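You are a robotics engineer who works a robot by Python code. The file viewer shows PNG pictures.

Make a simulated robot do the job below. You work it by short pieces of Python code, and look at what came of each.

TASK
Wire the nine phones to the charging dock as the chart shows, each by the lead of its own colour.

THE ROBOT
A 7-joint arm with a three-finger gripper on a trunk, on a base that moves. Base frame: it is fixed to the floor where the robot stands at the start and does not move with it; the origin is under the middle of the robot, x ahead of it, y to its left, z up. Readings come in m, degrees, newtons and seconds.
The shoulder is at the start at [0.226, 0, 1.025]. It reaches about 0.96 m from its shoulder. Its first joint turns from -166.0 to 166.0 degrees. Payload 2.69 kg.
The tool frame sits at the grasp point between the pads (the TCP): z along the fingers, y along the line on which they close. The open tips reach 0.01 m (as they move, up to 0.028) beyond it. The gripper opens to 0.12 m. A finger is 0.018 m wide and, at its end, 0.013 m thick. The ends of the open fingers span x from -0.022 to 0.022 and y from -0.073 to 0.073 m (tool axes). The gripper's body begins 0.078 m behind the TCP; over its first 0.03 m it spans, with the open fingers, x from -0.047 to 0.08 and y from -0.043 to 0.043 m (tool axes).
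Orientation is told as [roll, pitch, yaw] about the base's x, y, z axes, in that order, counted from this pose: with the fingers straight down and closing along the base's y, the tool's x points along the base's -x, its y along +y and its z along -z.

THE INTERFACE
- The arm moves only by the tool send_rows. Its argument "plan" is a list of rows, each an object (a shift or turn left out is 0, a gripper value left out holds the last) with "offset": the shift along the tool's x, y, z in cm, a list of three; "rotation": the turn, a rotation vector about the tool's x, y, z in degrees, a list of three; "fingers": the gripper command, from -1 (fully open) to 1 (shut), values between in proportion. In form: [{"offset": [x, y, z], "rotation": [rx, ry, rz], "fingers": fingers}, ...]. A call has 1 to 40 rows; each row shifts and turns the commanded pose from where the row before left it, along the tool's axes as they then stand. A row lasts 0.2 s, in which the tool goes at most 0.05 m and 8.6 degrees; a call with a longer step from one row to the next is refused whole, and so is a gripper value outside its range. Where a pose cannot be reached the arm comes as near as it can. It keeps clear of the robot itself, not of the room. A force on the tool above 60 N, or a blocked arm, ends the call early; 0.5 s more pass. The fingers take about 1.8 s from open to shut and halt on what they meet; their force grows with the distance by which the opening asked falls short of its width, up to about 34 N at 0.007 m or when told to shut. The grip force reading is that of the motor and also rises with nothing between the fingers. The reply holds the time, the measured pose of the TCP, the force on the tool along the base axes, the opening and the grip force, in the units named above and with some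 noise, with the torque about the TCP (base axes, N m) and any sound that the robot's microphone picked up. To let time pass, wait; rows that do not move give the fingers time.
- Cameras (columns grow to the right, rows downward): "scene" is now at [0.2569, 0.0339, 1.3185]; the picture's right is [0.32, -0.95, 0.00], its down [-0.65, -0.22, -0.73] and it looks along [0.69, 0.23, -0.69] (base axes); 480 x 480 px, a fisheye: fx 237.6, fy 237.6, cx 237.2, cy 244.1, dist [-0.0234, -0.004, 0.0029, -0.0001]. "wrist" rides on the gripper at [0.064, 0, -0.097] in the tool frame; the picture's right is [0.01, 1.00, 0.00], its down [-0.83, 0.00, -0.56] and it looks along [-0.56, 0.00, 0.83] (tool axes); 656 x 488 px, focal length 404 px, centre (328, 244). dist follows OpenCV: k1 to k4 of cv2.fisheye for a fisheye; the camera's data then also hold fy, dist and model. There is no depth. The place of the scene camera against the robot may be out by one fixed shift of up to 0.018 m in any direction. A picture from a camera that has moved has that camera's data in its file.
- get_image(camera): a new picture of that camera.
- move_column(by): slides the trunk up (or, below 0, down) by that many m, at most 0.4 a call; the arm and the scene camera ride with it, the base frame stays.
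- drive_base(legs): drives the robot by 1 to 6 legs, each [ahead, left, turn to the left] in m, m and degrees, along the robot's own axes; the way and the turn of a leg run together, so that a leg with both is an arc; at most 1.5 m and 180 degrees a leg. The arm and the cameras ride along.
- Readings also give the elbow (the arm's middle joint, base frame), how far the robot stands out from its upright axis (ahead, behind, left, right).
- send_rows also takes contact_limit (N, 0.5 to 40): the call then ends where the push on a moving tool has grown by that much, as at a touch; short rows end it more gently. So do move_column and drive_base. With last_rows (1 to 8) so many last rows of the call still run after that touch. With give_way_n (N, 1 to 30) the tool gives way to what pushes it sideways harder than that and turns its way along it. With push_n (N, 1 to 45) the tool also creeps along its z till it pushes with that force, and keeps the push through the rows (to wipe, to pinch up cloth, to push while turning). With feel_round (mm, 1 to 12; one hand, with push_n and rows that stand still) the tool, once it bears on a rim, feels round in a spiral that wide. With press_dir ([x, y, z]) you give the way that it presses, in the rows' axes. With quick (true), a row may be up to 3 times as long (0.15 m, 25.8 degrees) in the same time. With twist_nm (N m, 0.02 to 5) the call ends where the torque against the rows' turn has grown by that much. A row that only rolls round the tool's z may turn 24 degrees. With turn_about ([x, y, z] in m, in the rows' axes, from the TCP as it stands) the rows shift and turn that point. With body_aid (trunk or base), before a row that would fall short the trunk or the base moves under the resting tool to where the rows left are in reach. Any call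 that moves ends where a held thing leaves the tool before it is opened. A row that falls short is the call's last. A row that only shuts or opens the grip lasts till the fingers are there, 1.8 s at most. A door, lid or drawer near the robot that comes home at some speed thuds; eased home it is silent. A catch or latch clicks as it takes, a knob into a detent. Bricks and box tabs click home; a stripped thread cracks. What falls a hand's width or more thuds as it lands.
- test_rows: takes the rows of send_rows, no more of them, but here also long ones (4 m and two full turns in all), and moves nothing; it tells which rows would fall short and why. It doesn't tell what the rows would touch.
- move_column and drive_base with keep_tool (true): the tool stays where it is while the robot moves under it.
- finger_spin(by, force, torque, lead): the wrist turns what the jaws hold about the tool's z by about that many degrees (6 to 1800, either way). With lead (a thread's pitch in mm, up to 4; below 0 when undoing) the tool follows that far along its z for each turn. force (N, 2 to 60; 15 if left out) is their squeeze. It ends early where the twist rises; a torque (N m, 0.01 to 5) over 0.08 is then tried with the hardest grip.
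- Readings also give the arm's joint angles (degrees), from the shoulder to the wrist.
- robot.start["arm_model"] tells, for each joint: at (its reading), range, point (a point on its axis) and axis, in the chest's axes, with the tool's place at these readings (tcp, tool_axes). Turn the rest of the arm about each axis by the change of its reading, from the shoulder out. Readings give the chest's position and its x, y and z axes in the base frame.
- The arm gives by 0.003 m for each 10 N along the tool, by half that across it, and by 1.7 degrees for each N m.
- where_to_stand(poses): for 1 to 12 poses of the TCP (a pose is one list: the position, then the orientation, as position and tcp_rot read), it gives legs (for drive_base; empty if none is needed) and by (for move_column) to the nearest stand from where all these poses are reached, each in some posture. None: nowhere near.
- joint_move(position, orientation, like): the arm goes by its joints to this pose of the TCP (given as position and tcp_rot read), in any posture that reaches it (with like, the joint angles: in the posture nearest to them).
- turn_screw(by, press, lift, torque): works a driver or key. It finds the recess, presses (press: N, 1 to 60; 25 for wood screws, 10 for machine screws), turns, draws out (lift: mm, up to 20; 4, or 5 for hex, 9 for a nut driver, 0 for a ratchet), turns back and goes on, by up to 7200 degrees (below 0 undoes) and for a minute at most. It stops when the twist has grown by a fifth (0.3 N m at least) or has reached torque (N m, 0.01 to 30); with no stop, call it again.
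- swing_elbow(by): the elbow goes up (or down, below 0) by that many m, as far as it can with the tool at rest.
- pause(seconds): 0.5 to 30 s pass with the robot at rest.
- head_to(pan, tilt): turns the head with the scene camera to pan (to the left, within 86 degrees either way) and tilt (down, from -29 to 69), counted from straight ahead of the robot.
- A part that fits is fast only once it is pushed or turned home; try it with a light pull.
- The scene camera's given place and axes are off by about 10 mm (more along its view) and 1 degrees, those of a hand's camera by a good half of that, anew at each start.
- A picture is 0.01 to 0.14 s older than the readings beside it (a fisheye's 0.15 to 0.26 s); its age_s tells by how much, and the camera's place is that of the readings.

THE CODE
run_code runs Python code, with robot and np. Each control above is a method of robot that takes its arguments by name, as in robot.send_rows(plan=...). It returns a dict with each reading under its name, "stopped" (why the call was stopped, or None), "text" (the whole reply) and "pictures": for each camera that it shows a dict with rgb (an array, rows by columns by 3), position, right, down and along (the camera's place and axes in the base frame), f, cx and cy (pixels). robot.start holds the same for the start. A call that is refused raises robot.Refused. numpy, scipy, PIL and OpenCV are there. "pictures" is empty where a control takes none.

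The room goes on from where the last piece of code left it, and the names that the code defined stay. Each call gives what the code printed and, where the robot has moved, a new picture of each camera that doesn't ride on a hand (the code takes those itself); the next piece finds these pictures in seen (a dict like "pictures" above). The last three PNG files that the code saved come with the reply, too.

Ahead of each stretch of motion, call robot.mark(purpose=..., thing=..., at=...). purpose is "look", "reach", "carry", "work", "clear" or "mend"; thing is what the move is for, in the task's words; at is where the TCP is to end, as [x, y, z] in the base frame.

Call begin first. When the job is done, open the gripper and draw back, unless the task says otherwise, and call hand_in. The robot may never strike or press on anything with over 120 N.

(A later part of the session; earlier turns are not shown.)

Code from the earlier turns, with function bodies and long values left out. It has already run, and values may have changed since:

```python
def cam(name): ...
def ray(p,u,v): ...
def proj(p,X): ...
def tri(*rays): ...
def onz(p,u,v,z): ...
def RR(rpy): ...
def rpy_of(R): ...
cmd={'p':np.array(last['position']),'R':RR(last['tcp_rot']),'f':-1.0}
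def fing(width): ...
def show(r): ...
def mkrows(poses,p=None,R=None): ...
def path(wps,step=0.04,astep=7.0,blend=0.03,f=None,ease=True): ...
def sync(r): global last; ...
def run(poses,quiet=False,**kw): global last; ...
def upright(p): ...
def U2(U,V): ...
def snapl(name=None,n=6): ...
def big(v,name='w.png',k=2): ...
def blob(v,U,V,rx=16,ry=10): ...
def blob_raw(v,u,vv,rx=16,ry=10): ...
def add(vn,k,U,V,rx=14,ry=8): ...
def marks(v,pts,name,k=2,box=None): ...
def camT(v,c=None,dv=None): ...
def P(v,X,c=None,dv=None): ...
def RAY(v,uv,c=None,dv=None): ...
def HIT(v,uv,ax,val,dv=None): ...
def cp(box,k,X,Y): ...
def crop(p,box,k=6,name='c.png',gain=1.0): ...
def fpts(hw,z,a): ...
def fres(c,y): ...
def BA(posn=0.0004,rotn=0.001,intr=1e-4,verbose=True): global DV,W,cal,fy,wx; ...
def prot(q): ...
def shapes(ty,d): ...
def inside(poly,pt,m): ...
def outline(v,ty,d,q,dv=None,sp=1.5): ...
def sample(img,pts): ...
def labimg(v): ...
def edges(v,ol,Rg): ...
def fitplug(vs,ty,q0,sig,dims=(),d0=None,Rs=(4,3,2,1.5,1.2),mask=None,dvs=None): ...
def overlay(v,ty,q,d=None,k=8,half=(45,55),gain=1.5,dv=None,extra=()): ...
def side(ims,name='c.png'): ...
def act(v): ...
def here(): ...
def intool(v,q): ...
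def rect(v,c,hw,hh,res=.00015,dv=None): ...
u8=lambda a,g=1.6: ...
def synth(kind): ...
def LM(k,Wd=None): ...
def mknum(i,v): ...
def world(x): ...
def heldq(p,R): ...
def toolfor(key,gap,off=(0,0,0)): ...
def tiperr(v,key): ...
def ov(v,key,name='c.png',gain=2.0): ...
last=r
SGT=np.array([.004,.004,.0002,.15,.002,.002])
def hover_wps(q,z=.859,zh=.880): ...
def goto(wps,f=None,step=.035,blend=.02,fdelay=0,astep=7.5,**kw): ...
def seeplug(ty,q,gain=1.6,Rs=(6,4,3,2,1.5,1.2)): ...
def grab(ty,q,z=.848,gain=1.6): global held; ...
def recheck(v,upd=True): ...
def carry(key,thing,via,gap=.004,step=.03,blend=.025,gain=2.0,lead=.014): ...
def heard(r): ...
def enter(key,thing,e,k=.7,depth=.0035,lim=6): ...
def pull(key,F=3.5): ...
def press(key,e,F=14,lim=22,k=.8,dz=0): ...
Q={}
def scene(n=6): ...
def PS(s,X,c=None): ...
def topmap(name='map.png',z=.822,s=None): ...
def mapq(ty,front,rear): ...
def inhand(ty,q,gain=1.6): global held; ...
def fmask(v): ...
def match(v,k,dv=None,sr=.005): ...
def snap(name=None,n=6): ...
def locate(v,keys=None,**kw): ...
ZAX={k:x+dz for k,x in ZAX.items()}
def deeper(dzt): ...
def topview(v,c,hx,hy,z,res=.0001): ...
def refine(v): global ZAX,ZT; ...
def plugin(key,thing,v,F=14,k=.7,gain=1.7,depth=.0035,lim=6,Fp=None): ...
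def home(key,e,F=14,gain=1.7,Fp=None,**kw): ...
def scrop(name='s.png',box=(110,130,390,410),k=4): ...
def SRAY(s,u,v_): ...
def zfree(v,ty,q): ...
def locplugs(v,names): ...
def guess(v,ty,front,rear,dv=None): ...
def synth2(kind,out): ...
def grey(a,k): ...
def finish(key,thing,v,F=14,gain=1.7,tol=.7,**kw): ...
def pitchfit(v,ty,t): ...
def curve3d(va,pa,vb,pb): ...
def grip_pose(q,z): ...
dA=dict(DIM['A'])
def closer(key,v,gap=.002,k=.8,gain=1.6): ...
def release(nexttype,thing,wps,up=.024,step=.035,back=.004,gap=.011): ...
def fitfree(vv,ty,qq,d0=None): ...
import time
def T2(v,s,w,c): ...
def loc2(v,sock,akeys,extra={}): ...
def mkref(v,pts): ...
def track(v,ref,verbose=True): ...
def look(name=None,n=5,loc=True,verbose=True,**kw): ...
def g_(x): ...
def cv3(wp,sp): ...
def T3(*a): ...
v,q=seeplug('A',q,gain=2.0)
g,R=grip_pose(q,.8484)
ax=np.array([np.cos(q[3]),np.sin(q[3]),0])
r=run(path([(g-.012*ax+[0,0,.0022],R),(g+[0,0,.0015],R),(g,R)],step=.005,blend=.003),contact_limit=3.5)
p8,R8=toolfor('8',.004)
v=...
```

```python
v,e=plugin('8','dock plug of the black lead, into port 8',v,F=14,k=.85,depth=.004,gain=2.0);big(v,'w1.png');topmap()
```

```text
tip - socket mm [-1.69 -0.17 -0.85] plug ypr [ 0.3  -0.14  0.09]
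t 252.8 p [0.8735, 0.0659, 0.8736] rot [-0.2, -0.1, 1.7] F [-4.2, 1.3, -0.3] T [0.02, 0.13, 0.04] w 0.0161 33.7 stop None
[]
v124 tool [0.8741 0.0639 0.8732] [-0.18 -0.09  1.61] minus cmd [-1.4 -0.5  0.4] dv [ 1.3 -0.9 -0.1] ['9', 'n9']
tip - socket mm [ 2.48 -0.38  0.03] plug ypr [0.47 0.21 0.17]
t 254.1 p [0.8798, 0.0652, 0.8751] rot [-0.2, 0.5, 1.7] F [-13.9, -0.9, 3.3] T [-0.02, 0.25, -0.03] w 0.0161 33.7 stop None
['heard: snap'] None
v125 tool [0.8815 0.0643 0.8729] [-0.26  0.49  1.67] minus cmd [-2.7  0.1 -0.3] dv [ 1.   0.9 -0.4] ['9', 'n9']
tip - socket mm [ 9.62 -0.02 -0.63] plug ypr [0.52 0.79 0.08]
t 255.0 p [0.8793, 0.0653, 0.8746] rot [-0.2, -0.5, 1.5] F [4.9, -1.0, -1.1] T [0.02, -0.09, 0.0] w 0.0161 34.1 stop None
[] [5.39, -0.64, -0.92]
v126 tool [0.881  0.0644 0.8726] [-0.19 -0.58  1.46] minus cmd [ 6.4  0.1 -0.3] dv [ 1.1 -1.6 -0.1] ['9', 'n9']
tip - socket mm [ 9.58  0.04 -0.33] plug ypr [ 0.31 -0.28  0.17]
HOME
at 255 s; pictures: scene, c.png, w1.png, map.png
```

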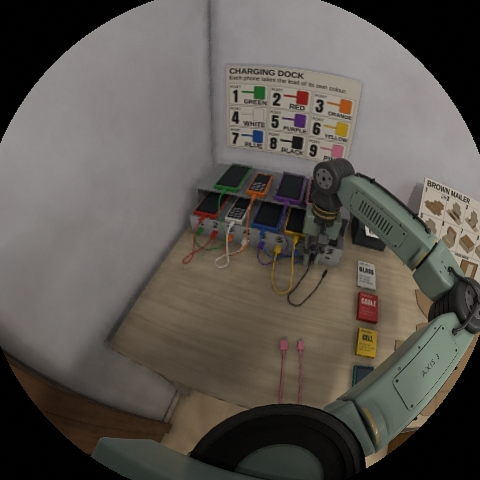

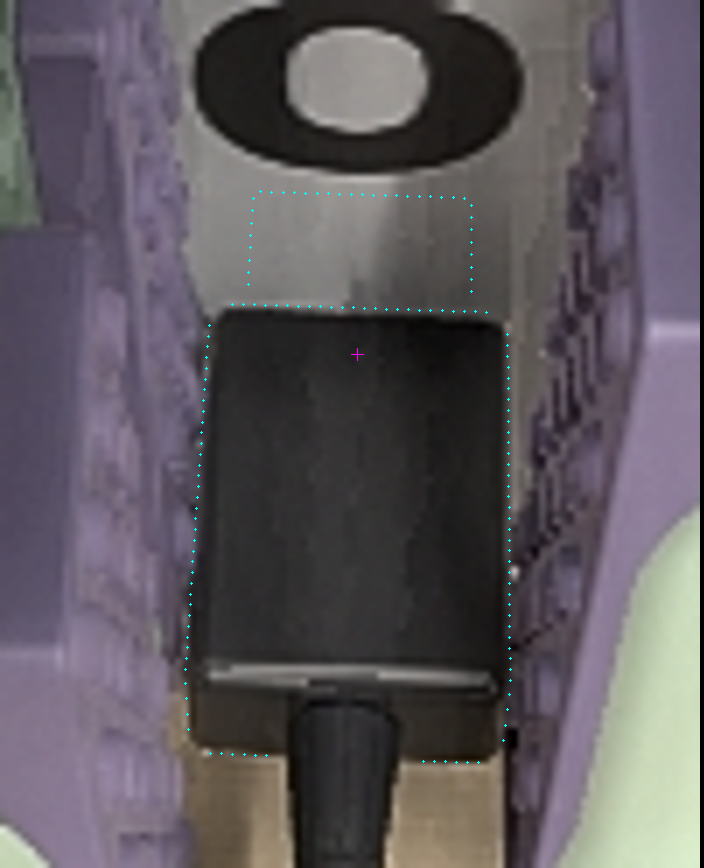

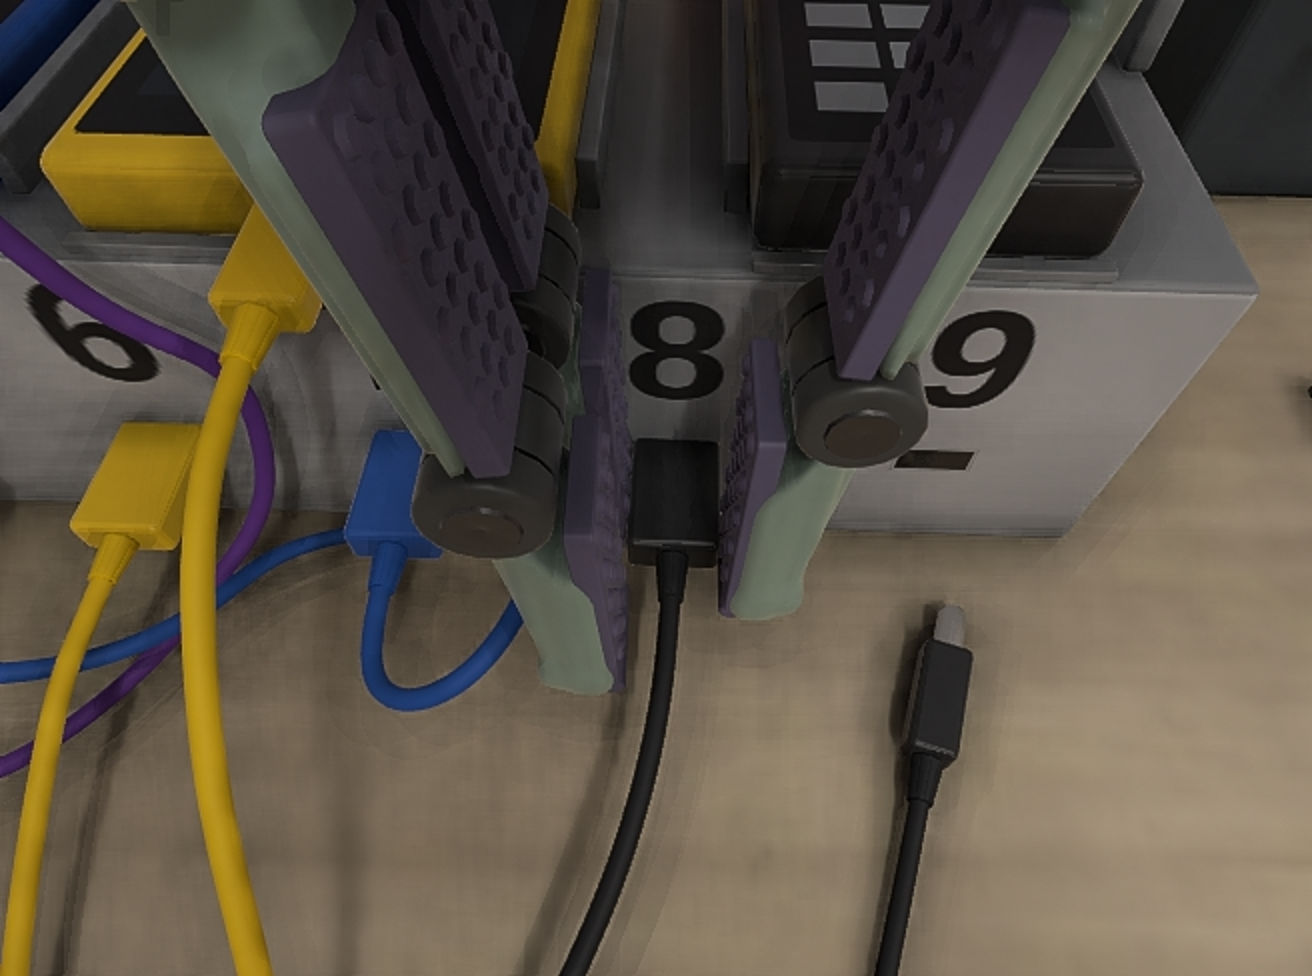

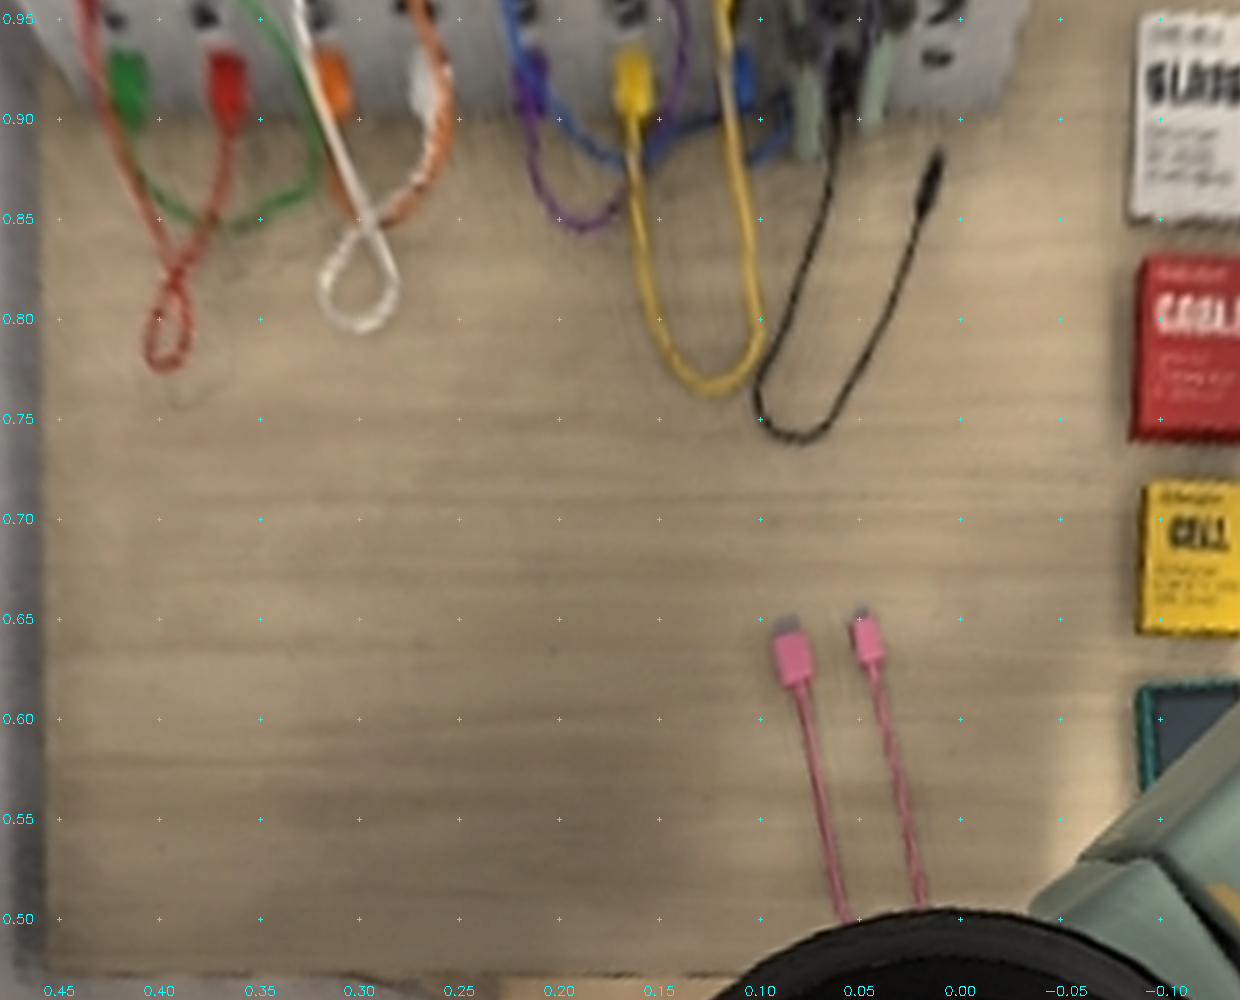

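```python
qb=guess(v,'B',(950,648),(932,748));print(qb,np.degrees(qb[3]))
qb,d,er=fitplug([v],'B',qb,SGT,dvs=[v['dv']],Rs=(6,4,3,2,1.5,1.2));print(qb,np.degrees(qb[3]),er)
side([overlay(v,'B',qb,dv=v['dv'],k=7,gain=2.0)])
g,R=grip_pose(qb,.8486);qp=np.array([.750,-.052,ZAX['B'],np.radians(-84),0,0]);gp,Rp=grip_pose(qp,.849)
print(g,gp,robot.test_rows(plan=mkrows(path([(cmd['p']+[-.006,0,.02],None),(g+[0,0,.02],R),(g,R),((.815,-.02,.86),[0,0,-50]),(gp,Rp)])))['text'])
```

```text
[ 0.8772  0.0119  0.8221 -0.3153  0.      0.    ] -18.064391937113154
[ 0.8784  0.0114  0.8218 -0.3118  0.     -0.0013] -17.864727677641582 0.17742581170824256
[0.8558 0.0187 0.8486] [ 0.7475 -0.0283  0.849 ] every row is in reach
at 255 s; pictures: scene, c.png
```

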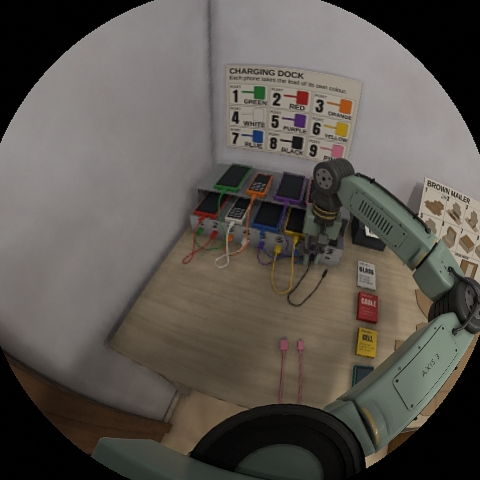

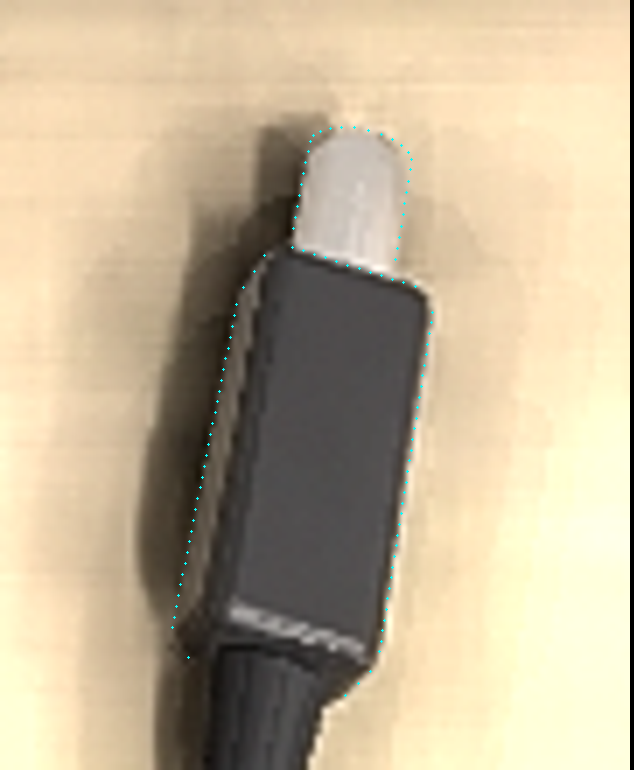

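```python
g,R=grip_pose(qb,.860)
wps=release('B','black lead',[((.866,.035,.892),[0,0,-8]),(g+[0,0,.016],R),(g,R)],up=.016,back=.004,gap=.008)
robot.mark(purpose='reach',thing='barrel plug of the black lead',at=[float(x) for x in grip_pose(qb,.8484)[0]])
r=goto(wps,f=fing(.019),fdelay=3,blend=.015,step=.025)
v,qb=seeplug('B',qb,gain=2.0)
v=grab('B',qb,z=.8484,gain=2.0)
```

```text
t 257.6 p [0.8533, 0.02, 0.8602] rot [0.0, 0.2, -17.6] F [1.0, -0.5, 0.5] T [0.05, -0.02, -0.02] w 0.0185 0.0 stop None
v127 tool [0.8534 0.0188 0.8599] [  0.06   0.26 -17.77] minus cmd [-2.3  0.1 -0.1] dv [ 1.  -0.6  0.4] ['9', 'n9']
plug [ 0.8786  0.0115  0.8217 -0.3073  0.0005 -0.0016] yaw -17.6 res 0.35 moved [ 0.2  0.1 -0.2]
t 258.7 p [0.8551, 0.0189, 0.8501] rot [-0.1, 0.2, -17.6] F [0.0, -1.1, 1.1] T [0.02, -0.03, -0.01] w 0.0185 0.1 stop None
t 259.7 p [0.855, 0.0188, 0.8501] rot [-0.1, 0.2, -17.6] F [-0.4, 0.3, 0.4] T [0.02, 0.0, -0.01] w 0.0089 34.2 stop None
v128 tool [0.8553 0.0183 0.8493] [ -0.1    0.19 -17.61] minus cmd [-0.6 -0.4  0.9] dv [ 0.   0.  -1.3] ['n9']
gripped [ 0.8774  0.0113  0.8221 -0.3226  0.0011 -0.0018] shift mm [-1.21 -0.22  0.47] in tool [-0.0232  0.0001  0.0271] yaw -0.87 res 0.26 w 0.0089
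at 260 s; pictures: scene, w1.png, c.png
```

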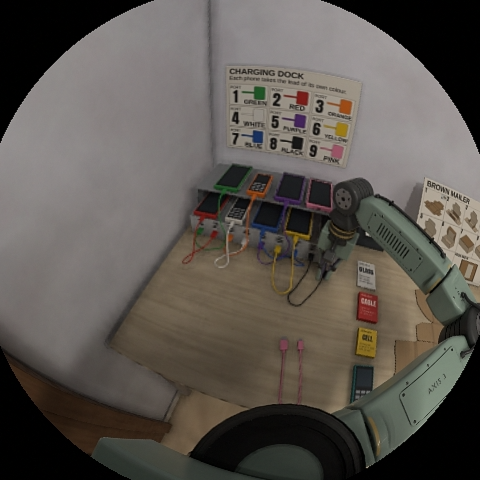

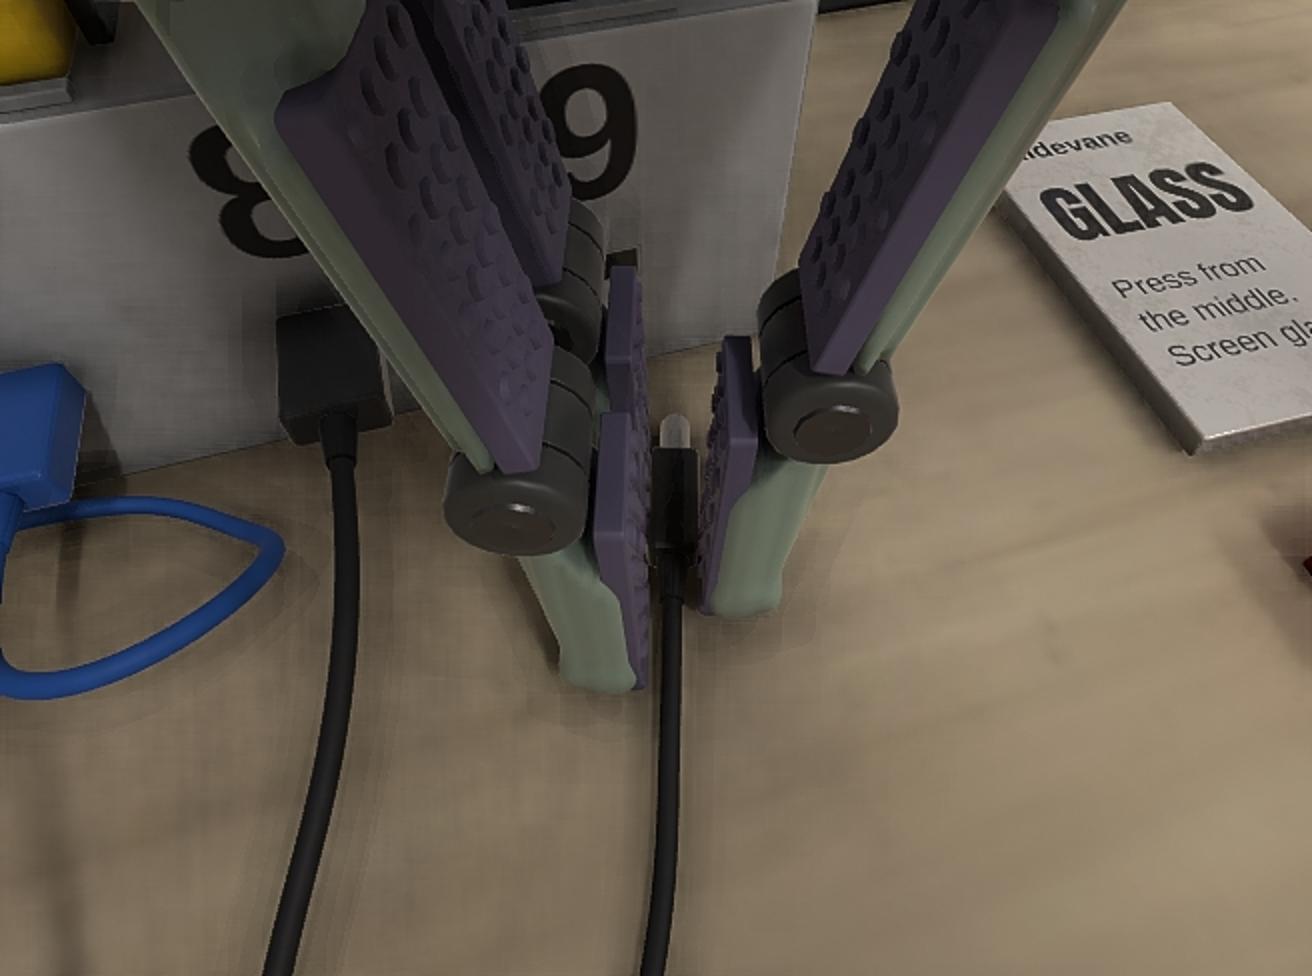

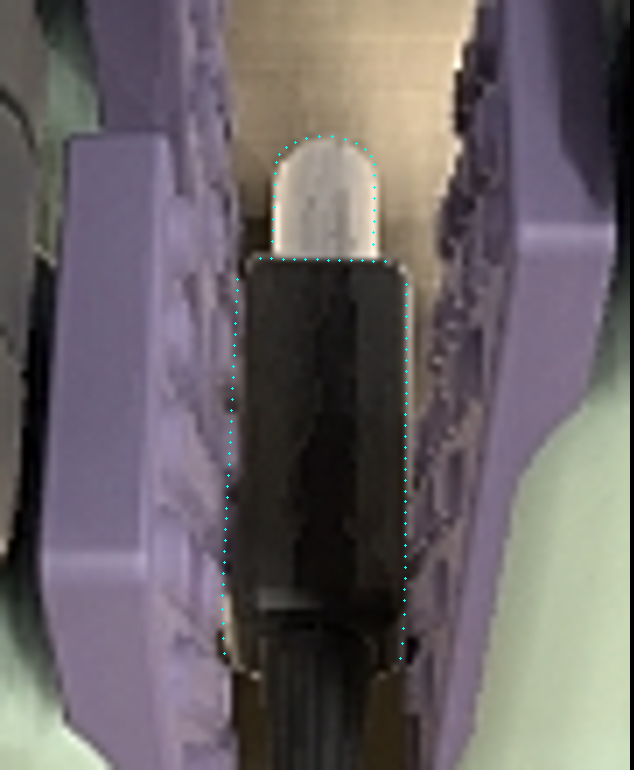

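```python
gp,Rp=grip_pose(qp,.8503)
robot.mark(purpose='carry',thing="barrel plug of the black lead, aside from port 9's lane",at=[float(x) for x in gp])
r=goto([((.848,.012,.862),[0,0,-24]),((.812,-.014,.864),[0,0,-52]),(gp+[.004,0,.009],[0,0,-82]),(gp,Rp)],blend=.02,step=.03)
v=look();big(v,'w1.png');topmap()
```

```text
t 262.4 p [0.7467, -0.0259, 0.8517] rot [0.1, 0.1, -84.0] F [-0.1, 0.7, -0.1] T [0.05, 0.02, 0.0] w 0.0089 34.0 stop None
no landmarks
v129 tool [ 0.7453 -0.0277  0.8507] [ -0.02  -0.   -83.98] minus cmd [-2.2  0.6  0.4] dv [ 0.   0.  -0.7] []
at 262 s; pictures: scene, w1.png, map.png
```

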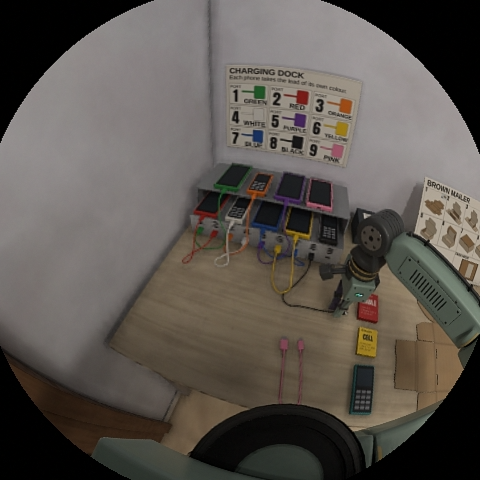

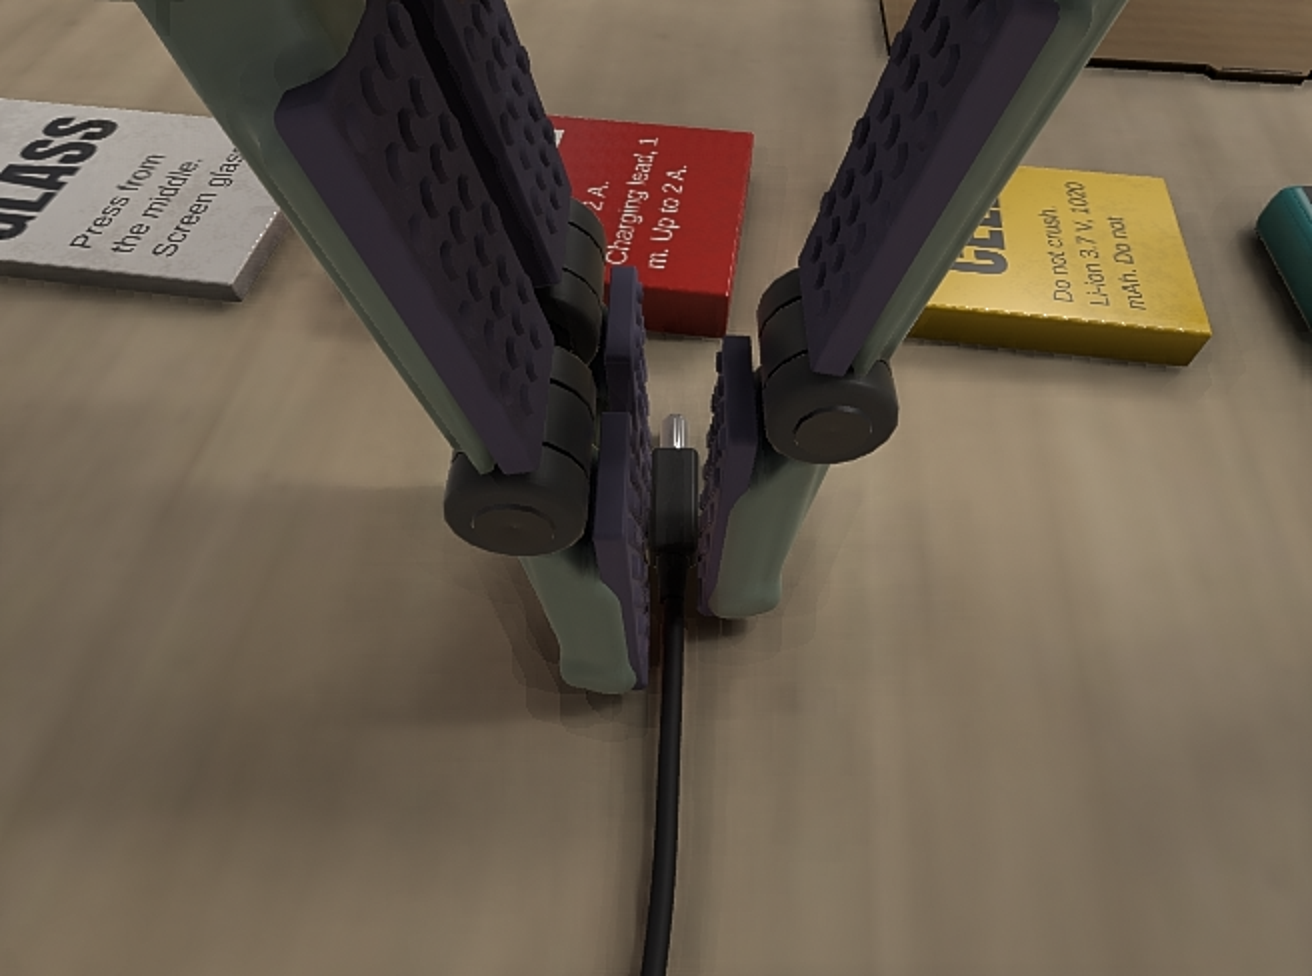

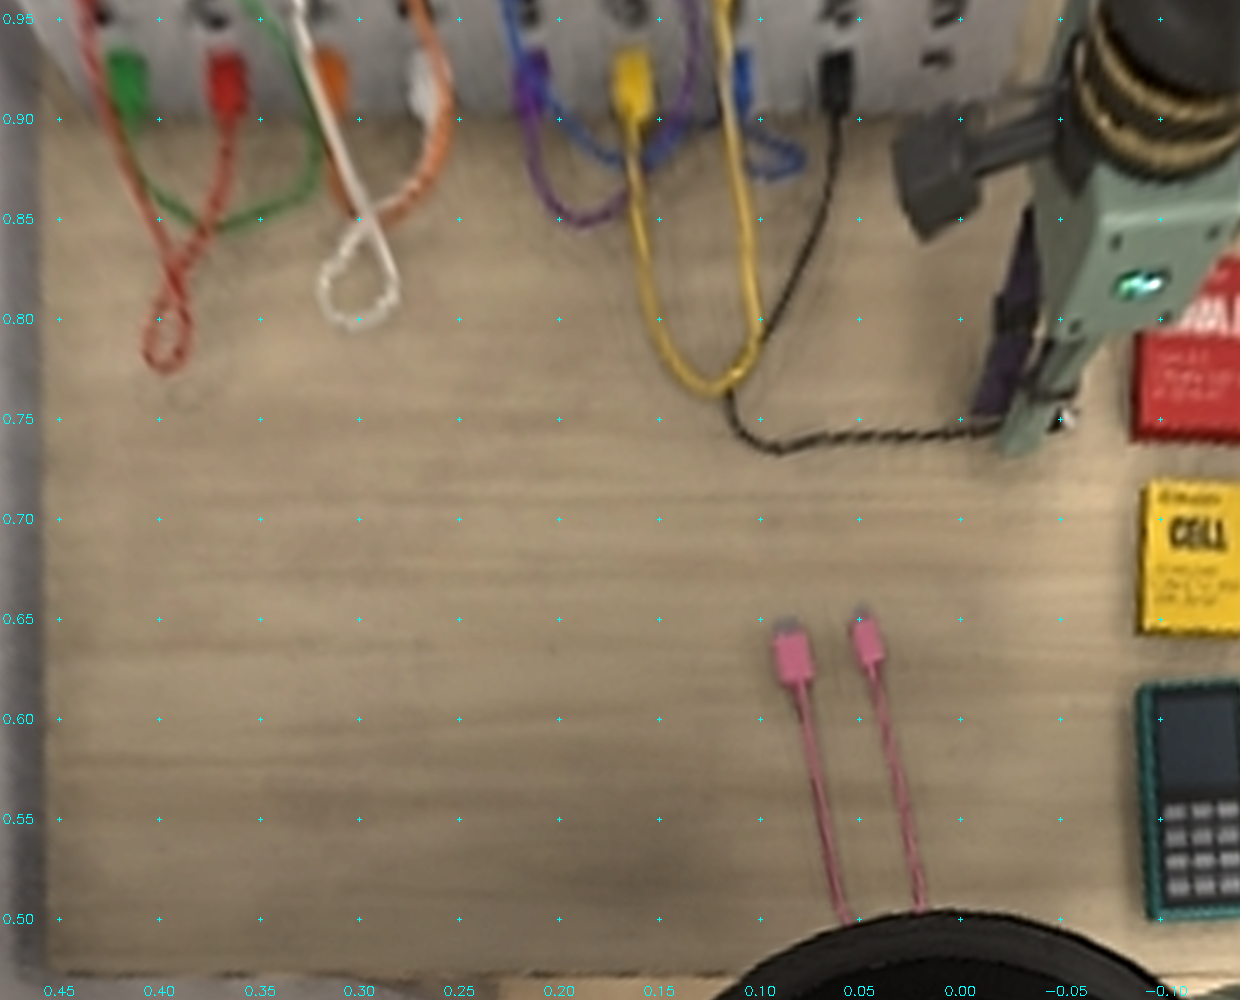

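```python
q=Q['pinkA'].copy();q[2]=ZAX['A'];q[4:]=0;q[0]+=.001
g,R=grip_pose(q,.862)
wps=release('A','barrel plug of the black lead',[((.69,.02,.895),[0,0,-40]),(g+[.005,-.004,.022],[0,0,9]),(g,R)],up=.022,back=0,gap=.010)
robot.mark(purpose='reach',thing='dock plug of the pink lead',at=[float(x) for x in grip_pose(q,.8484)[0]])
r=goto(wps,f=fing(.028),fdelay=3,blend=.025,step=.04)
v,q=seeplug('A',q);fitfree(v,'A',q,dA); topmap()
```

```text
Traceback (most recent call last):
  File "code141", line 5, in <module>
    r=goto(wps,f=fing(.028),fdelay=3,blend=.025,step=.04)
  File "code27", line 18, in goto
    if 'every row is in reach' not in t: raise RuntimeError(t)
                                         ^^^^^^^^^^^^^^^^^^^^^
RuntimeError: would fall short: row 14, 15, 16 (row 14: joint 4 at its end (1 is at the shoulder); short by 0.013 m and 7.0 degrees; the last pose is in reach with the trunk moved by -0.1 m; with body_aid the robot looks for a place from which the rows are in reach)
at 263 s; pictures: scene
```

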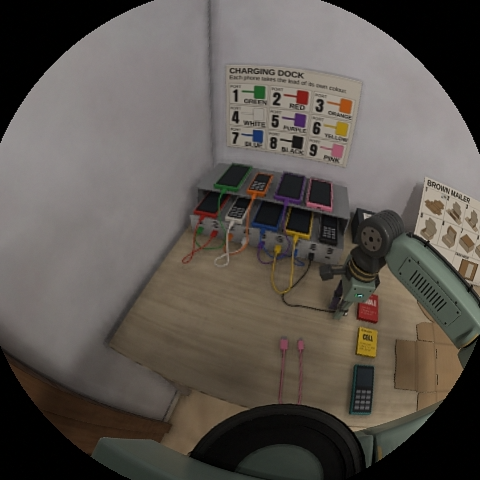

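```python
print(last['text'])
for dx in(.02,.03,.04,.05):
    d=np.array([dx,0,0]);ps=path([(cmd['p']+[0,0,.022],None),(np.array([.69,.02,.895])+d,[0,0,-40]),(g+d+[0,0,.02],R),(g+d-[0,0,.014],R),(g+d+[0,0,.1],R),(g+d+[.03,-.02,.32],R)],step=.045)
    print(dx,len(ps),robot.test_rows(plan=mkrows(ps[:40]))['text'][:170])
print(robot.where_to_stand(poses=[[*map(float,g),0,0,12],[.88,.0165,.873,0,0,0],[.943,.074,.988,0,0,0]]))
```

```text
clock: 262.9
position: [0.7465, -0.0258, 0.8519]
tcp_rot: [0.1, 0.1, -84.0]
ft_force: [-0.5, 0.4, 0.3]
mean force: [-0.29, -0.21, -0.08]
wrist_torque: [0.01, 0.07, -0.03]
grip_width: 0.0187
grasp_force: 0.1
joint angles: [80.6, 96.9, -83.3, 127.6, 99.6, -91.0, 131.4]
elbow: [0.4737, -0.2683, 1.0751]
joints allow a turn about the tool's z of: [40.0, -300.0]
trunk travel left (down, up): [-0.606, 0.007]
robot x, y, heading: [0.1606, 0.0786, 0.2]
stands out: [0.639, 0.306, 0.306, 0.417]
chest position: [0.2841, 0.0797, 1.0272]
chest axes: [[1.0, 0.0001, 0.0], [-0.0001, 1.0, 0.0], [0.0, 0.0, 1.0]]
head pan, tilt: [18.6, 43.5]
0.02 24 would fall short: row 16, 23, 24 (row 16: joint 4 at its end (1 is at the shoulder); short by 0.005 m and 1.0 degrees; another posture of the arm reaches the last pose; w
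0.03 24 would fall short: row 23, 24 (row 23: the arm would meet the robot's body; short by 0.006 m and 0.0 degrees; another posture of the arm reaches the last pose; with body_a
0.04 24 would fall short: row 24 (row 24: the arm would meet the robot's body; short by 0.011 m and 0.0 degrees; another posture of the arm reaches the last pose; with body_aid t
0.05 24 would fall short: row 24 (row 24: the arm would meet the robot's body; short by 0.011 m and 0.0 degrees; another posture of the arm reaches the last pose; with body_aid t
{'stopped': None, 'text': 'legs: [[0.075, -0.225, 0.0]]\nby: 0.0', 'legs': [[0.075, -0.225, 0.0]], 'by': 0.0, 'pictures': {}}
at 263 s; pictures: scene
```

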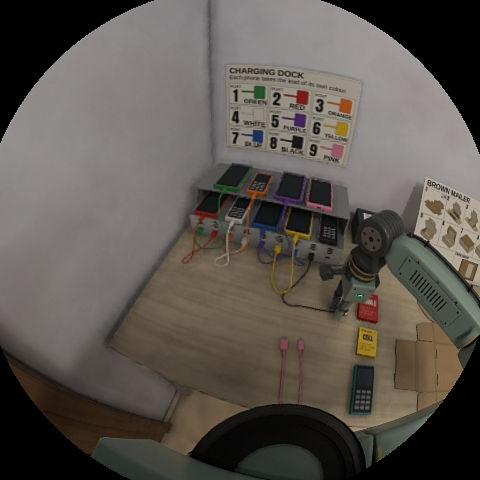

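```python
def tst(wps,d):
    ps=path([(cmd['p']+[0,0,.03],None)]+[(np.array(p,float)+d,o) for p,o in wps],step=.16,astep=25,ease=False)
    return len(ps),robot.test_rows(plan=mkrows(ps[:40]))['text'][:200]
for d in([.07,.03,0],[.08,.04,0],[.10,.04,0]):
    d=np.array(d)
    print(d,tst([((.69,.02,.895),[0,0,-40]),(g-[0,0,.014],R),(g+[0,0,.1],R),((.645,.07,1.08),[0,0,0]),((.69,.055,1.185),[0,0,0]),((.91,-.03,1.18),[0,0,0]),((.80,-.02,.96),[0,0,0]),((.882,.0165,.873),[0,0,0]),((.84,-.04,.848),[0,0,-10]),((.944,.074,.988),[0,0,0]),((.745,-.028,.848),[0,0,-86]),((.886,.029,.923),[0,0,0])],d))
```

```text
[0.07 0.03 0.  ] (18, 'would fall short: row 7 (row 7: joint 2, 6 at its end (1 is at the shoulder); short by 0.04 m and 1.0 degrees; another posture of the arm reaches the last pose; with body_aid the robot looks for a pla')
[0.08 0.04 0.  ] (18, 'would fall short: row 7 (row 7: joint 2, 6 at its end (1 is at the shoulder); short by 0.048 m and 0.0 degrees; another posture of the arm reaches the last pose; with body_aid the robot looks for a pl')
[0.1  0.04 0.  ] (18, 'would fall short: row 7 (row 7: joint 2, 6 at its end (1 is at the shoulder); short by 0.057 m and 0.0 degrees; another posture of the arm reaches the last pose; with body_aid the robot looks for a pl')
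at 263 s; pictures: scene
```

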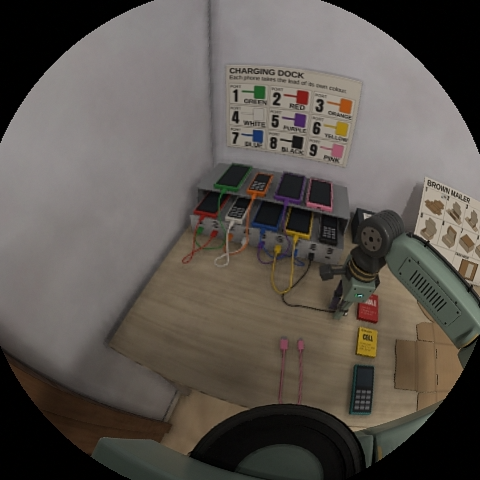

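```python
import re
def tst(wps,d,step=.07):
    ps=path([(cmd['p']+[0,0,.03],None)]+[(np.array(p,float)+d,o) for p,o in wps],step=step,astep=20,ease=False,blend=.02)
    t=robot.test_rows(plan=mkrows(ps[:40]))['text'];m=re.match(r'would fall short: row ([\d, ]+)',t)
    return len(ps),t[:150],[(ps[int(i)-1][0]-d).round(3).tolist() for i in m.group(1).replace(',',' ').split()] if m else ''
for d in([.06,0,0],[.08,0,0],[.06,.03,0]):
  for pt,zt in((0,1.18),(-15,1.18),(-25,1.18)):
    d=np.array(d)
    print(d,pt,tst([((.69,.02,.895),[0,0,-40]),(g-[0,0,.014],R),(g+[0,0,.1],R),((.645,.07,1.08),[0,pt/2,0]),((.69,.055,zt),[0,pt,0]),((.91,-.03,zt),[0,pt,0]),((.80,-.02,.96),[0,0,0]),((.882,.0165,.873),[0,0,0]),((.84,-.04,.848),[0,0,-10]),((.944,.074,.988),[0,0,0]),((.745,-.028,.848),[0,0,-86]),((.886,.029,.923),[0,0,0])],d))
```

```text
[0.06 0.   0.  ] 0 (31, 'would fall short: row 12, 13 (row 12: joint 2, 6 at its end (1 is at the shoulder); short by 0.046 m and 1.0 degrees; another posture of the arm reach', [[0.808, 0.009, 1.18], [0.872, -0.015, 1.18]])
[0.06 0.   0.  ] -15 (31, 'every row is in reach', '')
[0.06 0.   0.  ] -25 (31, 'every row is in reach', '')
[0.08 0.   0.  ] 0 (31, 'would fall short: row 12, 13 (row 12: joint 2, 6 at its end (1 is at the shoulder); short by 0.069 m and 1.0 degrees; another posture of the arm reach', [[0.808, 0.009, 1.18], [0.872, -0.015, 1.18]])
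[0.08 0.   0.  ] -15 (31, 'every row is in reach', '')
[0.08 0.   0.  ] -25 (31, 'every row is in reach', '')
[0.06 0.03 0.  ] 0 (31, 'would fall short: row 12, 13 (row 12: joint 2, 6 at its end (1 is at the shoulder); short by 0.046 m and 0.0 degrees; another posture of the arm reach', [[0.808, 0.009, 1.18], [0.871, -0.015, 1.18]])
[0.06 0.03 0.  ] -15 (31, 'every row is in reach', '')
[0.06 0.03 0.  ] -25 (31, 'every row is in reach', '')
at 263 s; pictures: scene
```

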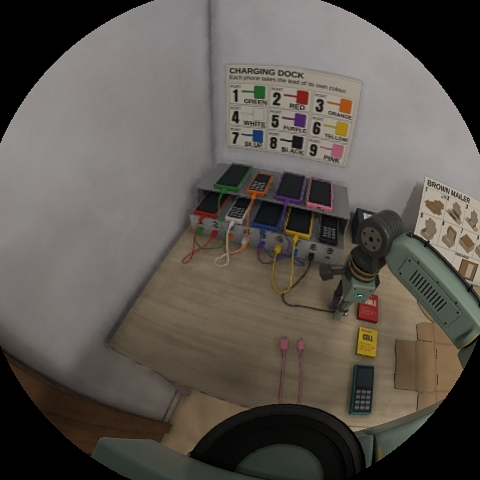

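```python
r=goto([(cmd['p']+[0,0,.022],None),((.742,.0,.895),[0,0,-62])],f=None,blend=.015,step=.035)
robot.mark(purpose='reach',thing='dock plug of the pink lead',at=[float(x) for x in grip_pose(q,.8484)[0]])
r=robot.drive_base(legs=[[-.06,0,0]]);last=r;print(r['text']);sync(r)
r=goto([(g+[.008,-.008,.024],[0,0,4]),(g,R)],f=fing(.028),blend=.02,step=.04)
v,q=seeplug('A',q,Rs=(10,6,4,3,2,1.5,1.2));fitfree(v,'A',q,dA); topmap()
```

```text
t 264.5 p [0.7432, 0.0022, 0.8968] rot [0.3, -0.2, -62.2] F [-0.3, 0.3, 0.6] T [0.02, 0.02, 0.01] w 0.0187 0.1 stop None
clock: 265.7
position: [0.6833, 0.0005, 0.8961]
tcp_rot: [0.0, -0.1, -62.2]
ft_force: [-0.1, 0.5, 0.6]
wrist_torque: [0.0, -0.02, 0.0]
grip_width: 0.0187
grasp_force: 0.1
joint angles: [77.2, 98.2, -76.7, 127.7, 104.5, -95.4, 114.3]
elbow: [0.4344, -0.2617, 1.089]
trunk travel left (down, up): [-0.607, 0.006]
robot x, y, heading: [0.1035, 0.0772, -0.1]
stands out: [0.635, 0.306, 0.306, 0.408]
chest position: [0.2245, 0.0775, 1.03]
chest axes: [[1.0, 0.0001, 0.0004], [-0.0001, 1.0, 0.0], [-0.0004, 0.0, 1.0]]
head pan, tilt: [18.6, 43.5]
t 268.5 p [0.6183, 0.0824, 0.8625] rot [-0.1, -0.3, 12.2] F [0.9, 0.7, 0.3] T [0.02, 0.0, -0.01] w 0.0279 0.1 stop None
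no landmarks
v130 tool [0.6182 0.0808 0.862 ] [-0.08 -0.24 12.01] minus cmd [-1.   0.2  0. ] dv [ 0.  0. -0.] []
plug [ 0.6425  0.086   0.8224  0.2135  0.0015 -0.0003] yaw 12.2 res 0.22 moved [0.1 0.4 0.3]
free: dz 0.56 pitch 0.1 0.13
at 269 s; pictures: scene, w1.png, c.png, map.png
```

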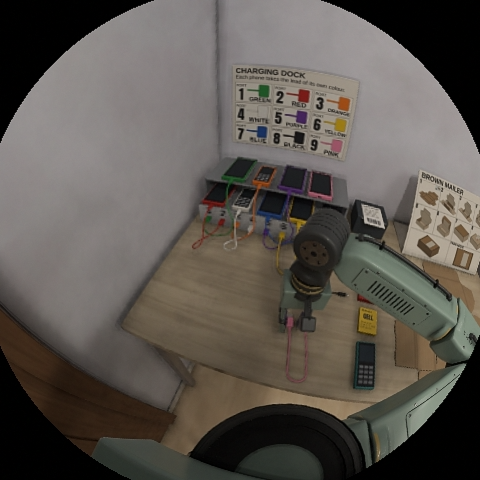

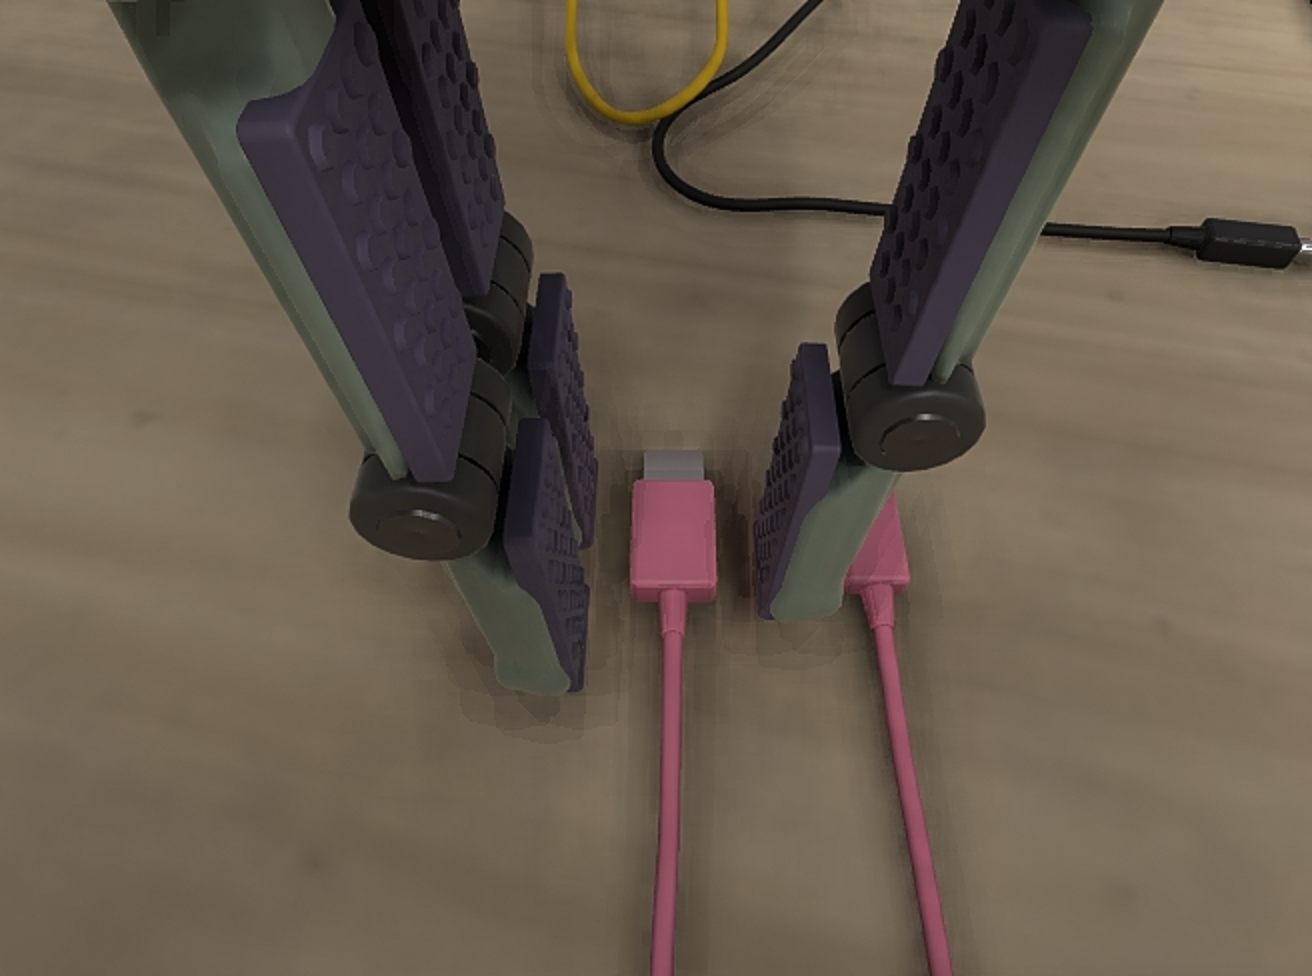

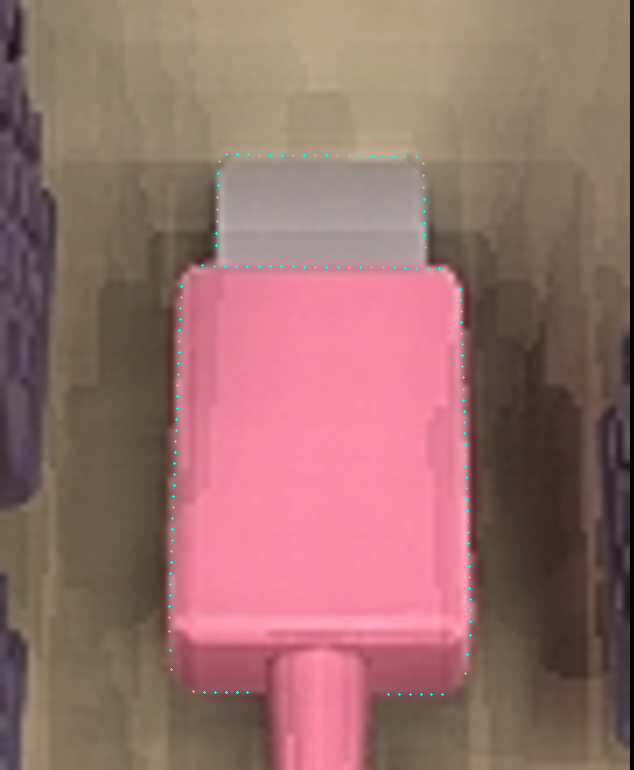

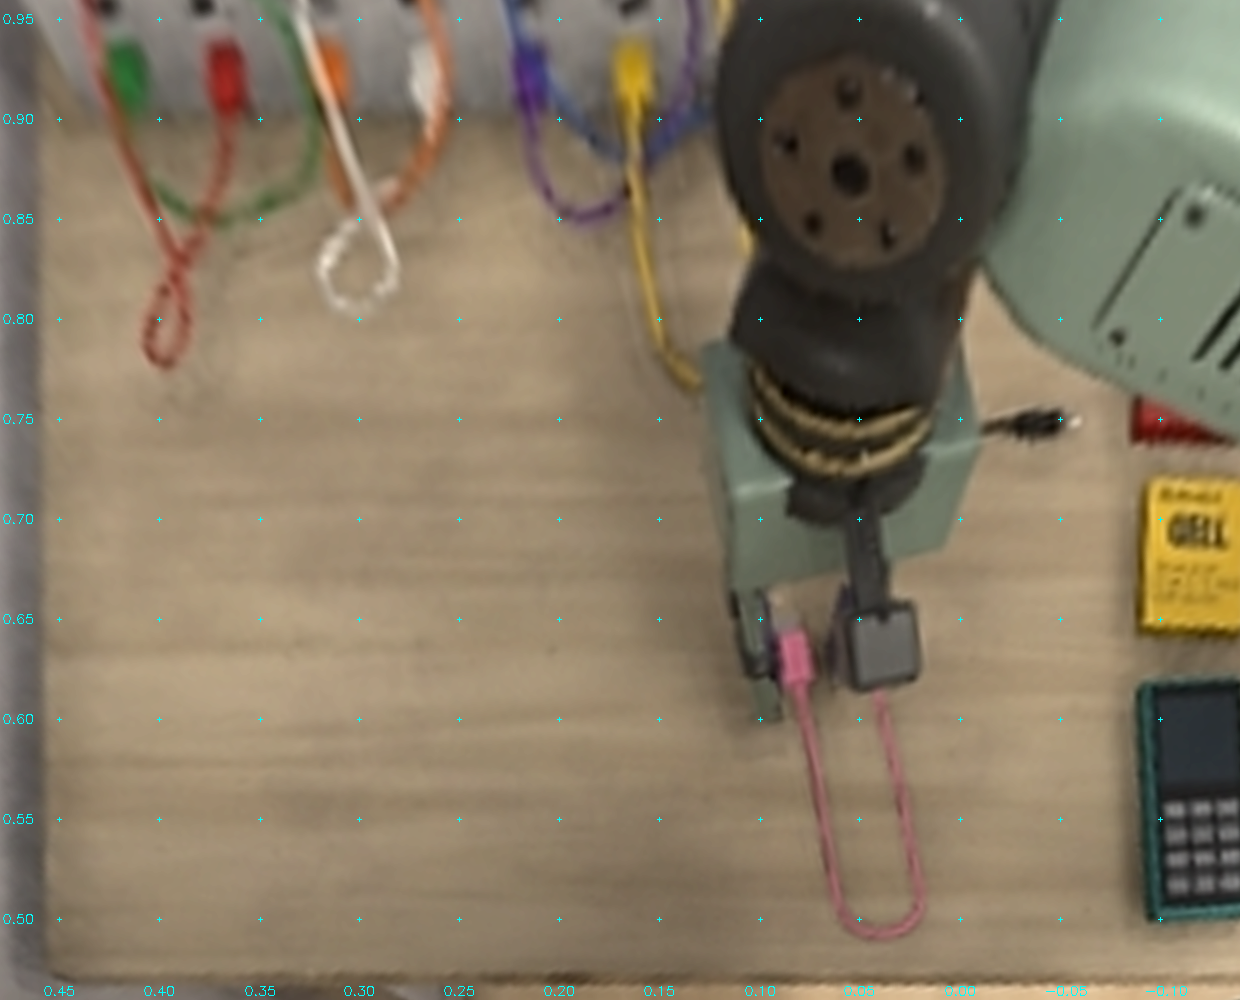

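```python
v=grab('A',q,z=.8484);fitfree(v,'A',heldq(v['P'],v['RR']),dA)
assert v is not None and .0150<last['grip_width']<.017
p9,R9=toolfor('9',.004);print(p9,rpy_of(R9))
robot.mark(purpose='carry',thing='dock plug of the pink lead, to port 9',at=[float(x) for x in p9])
r=goto([((.621,.080,.93),None),((.645,.07,1.08),[0,-7,3]),((.688,.055,1.178),[0,-15,0]),((.88,-.022,1.168),[0,-15,0])],blend=.04,step=.04)
time.sleep(2.5)
v=look();big(v,'w1.png');s=scrop(box=(150,130,430,410))
```

```text
t 269.8 p [0.6195, 0.0806, 0.8488] rot [-0.1, 0.3, 12.6] F [-0.2, -0.6, 0.1] T [0.01, -0.02, 0.02] w 0.0279 0.0 stop None
t 270.8 p [0.6195, 0.0807, 0.8487] rot [-0.1, 0.3, 12.6] F [0.1, 0.1, 0.4] T [-0.01, -0.03, 0.0] w 0.016 33.9 stop None
no landmarks
v131 tool [0.6196 0.0808 0.8483] [-0.08  0.39 12.55] minus cmd [ 0.3 -0.1 -0.1] dv [0.  0.  0.2] []
gripped [ 0.6427  0.0858  0.8227  0.2071  0.002  -0.0001] shift mm [ 0.2  -0.2   0.24] in tool [-0.0238 -0.0001  0.0255] yaw -0.68 res 0.26 w 0.016
free: dz 0.76 pitch -0.4 0.18
[0.8693 0.0163 0.8722] [-0.0762  0.386   0.8241]
t 274.5 p [0.8783, -0.0242, 1.167] rot [0.3, -15.1, -0.5] F [-0.6, -0.2, -0.7] T [0.0, -0.01, -0.01] w 0.016 34.2 stop None
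v132 tool [ 0.8782 -0.0246  1.1677] [  0.33 -15.14  -0.45] minus cmd [-1.8 -2.6 -0.3] dv [0.  0.  0.5] ['pink']
at 277 s; pictures: scene, c.png, w1.png, s.png
```

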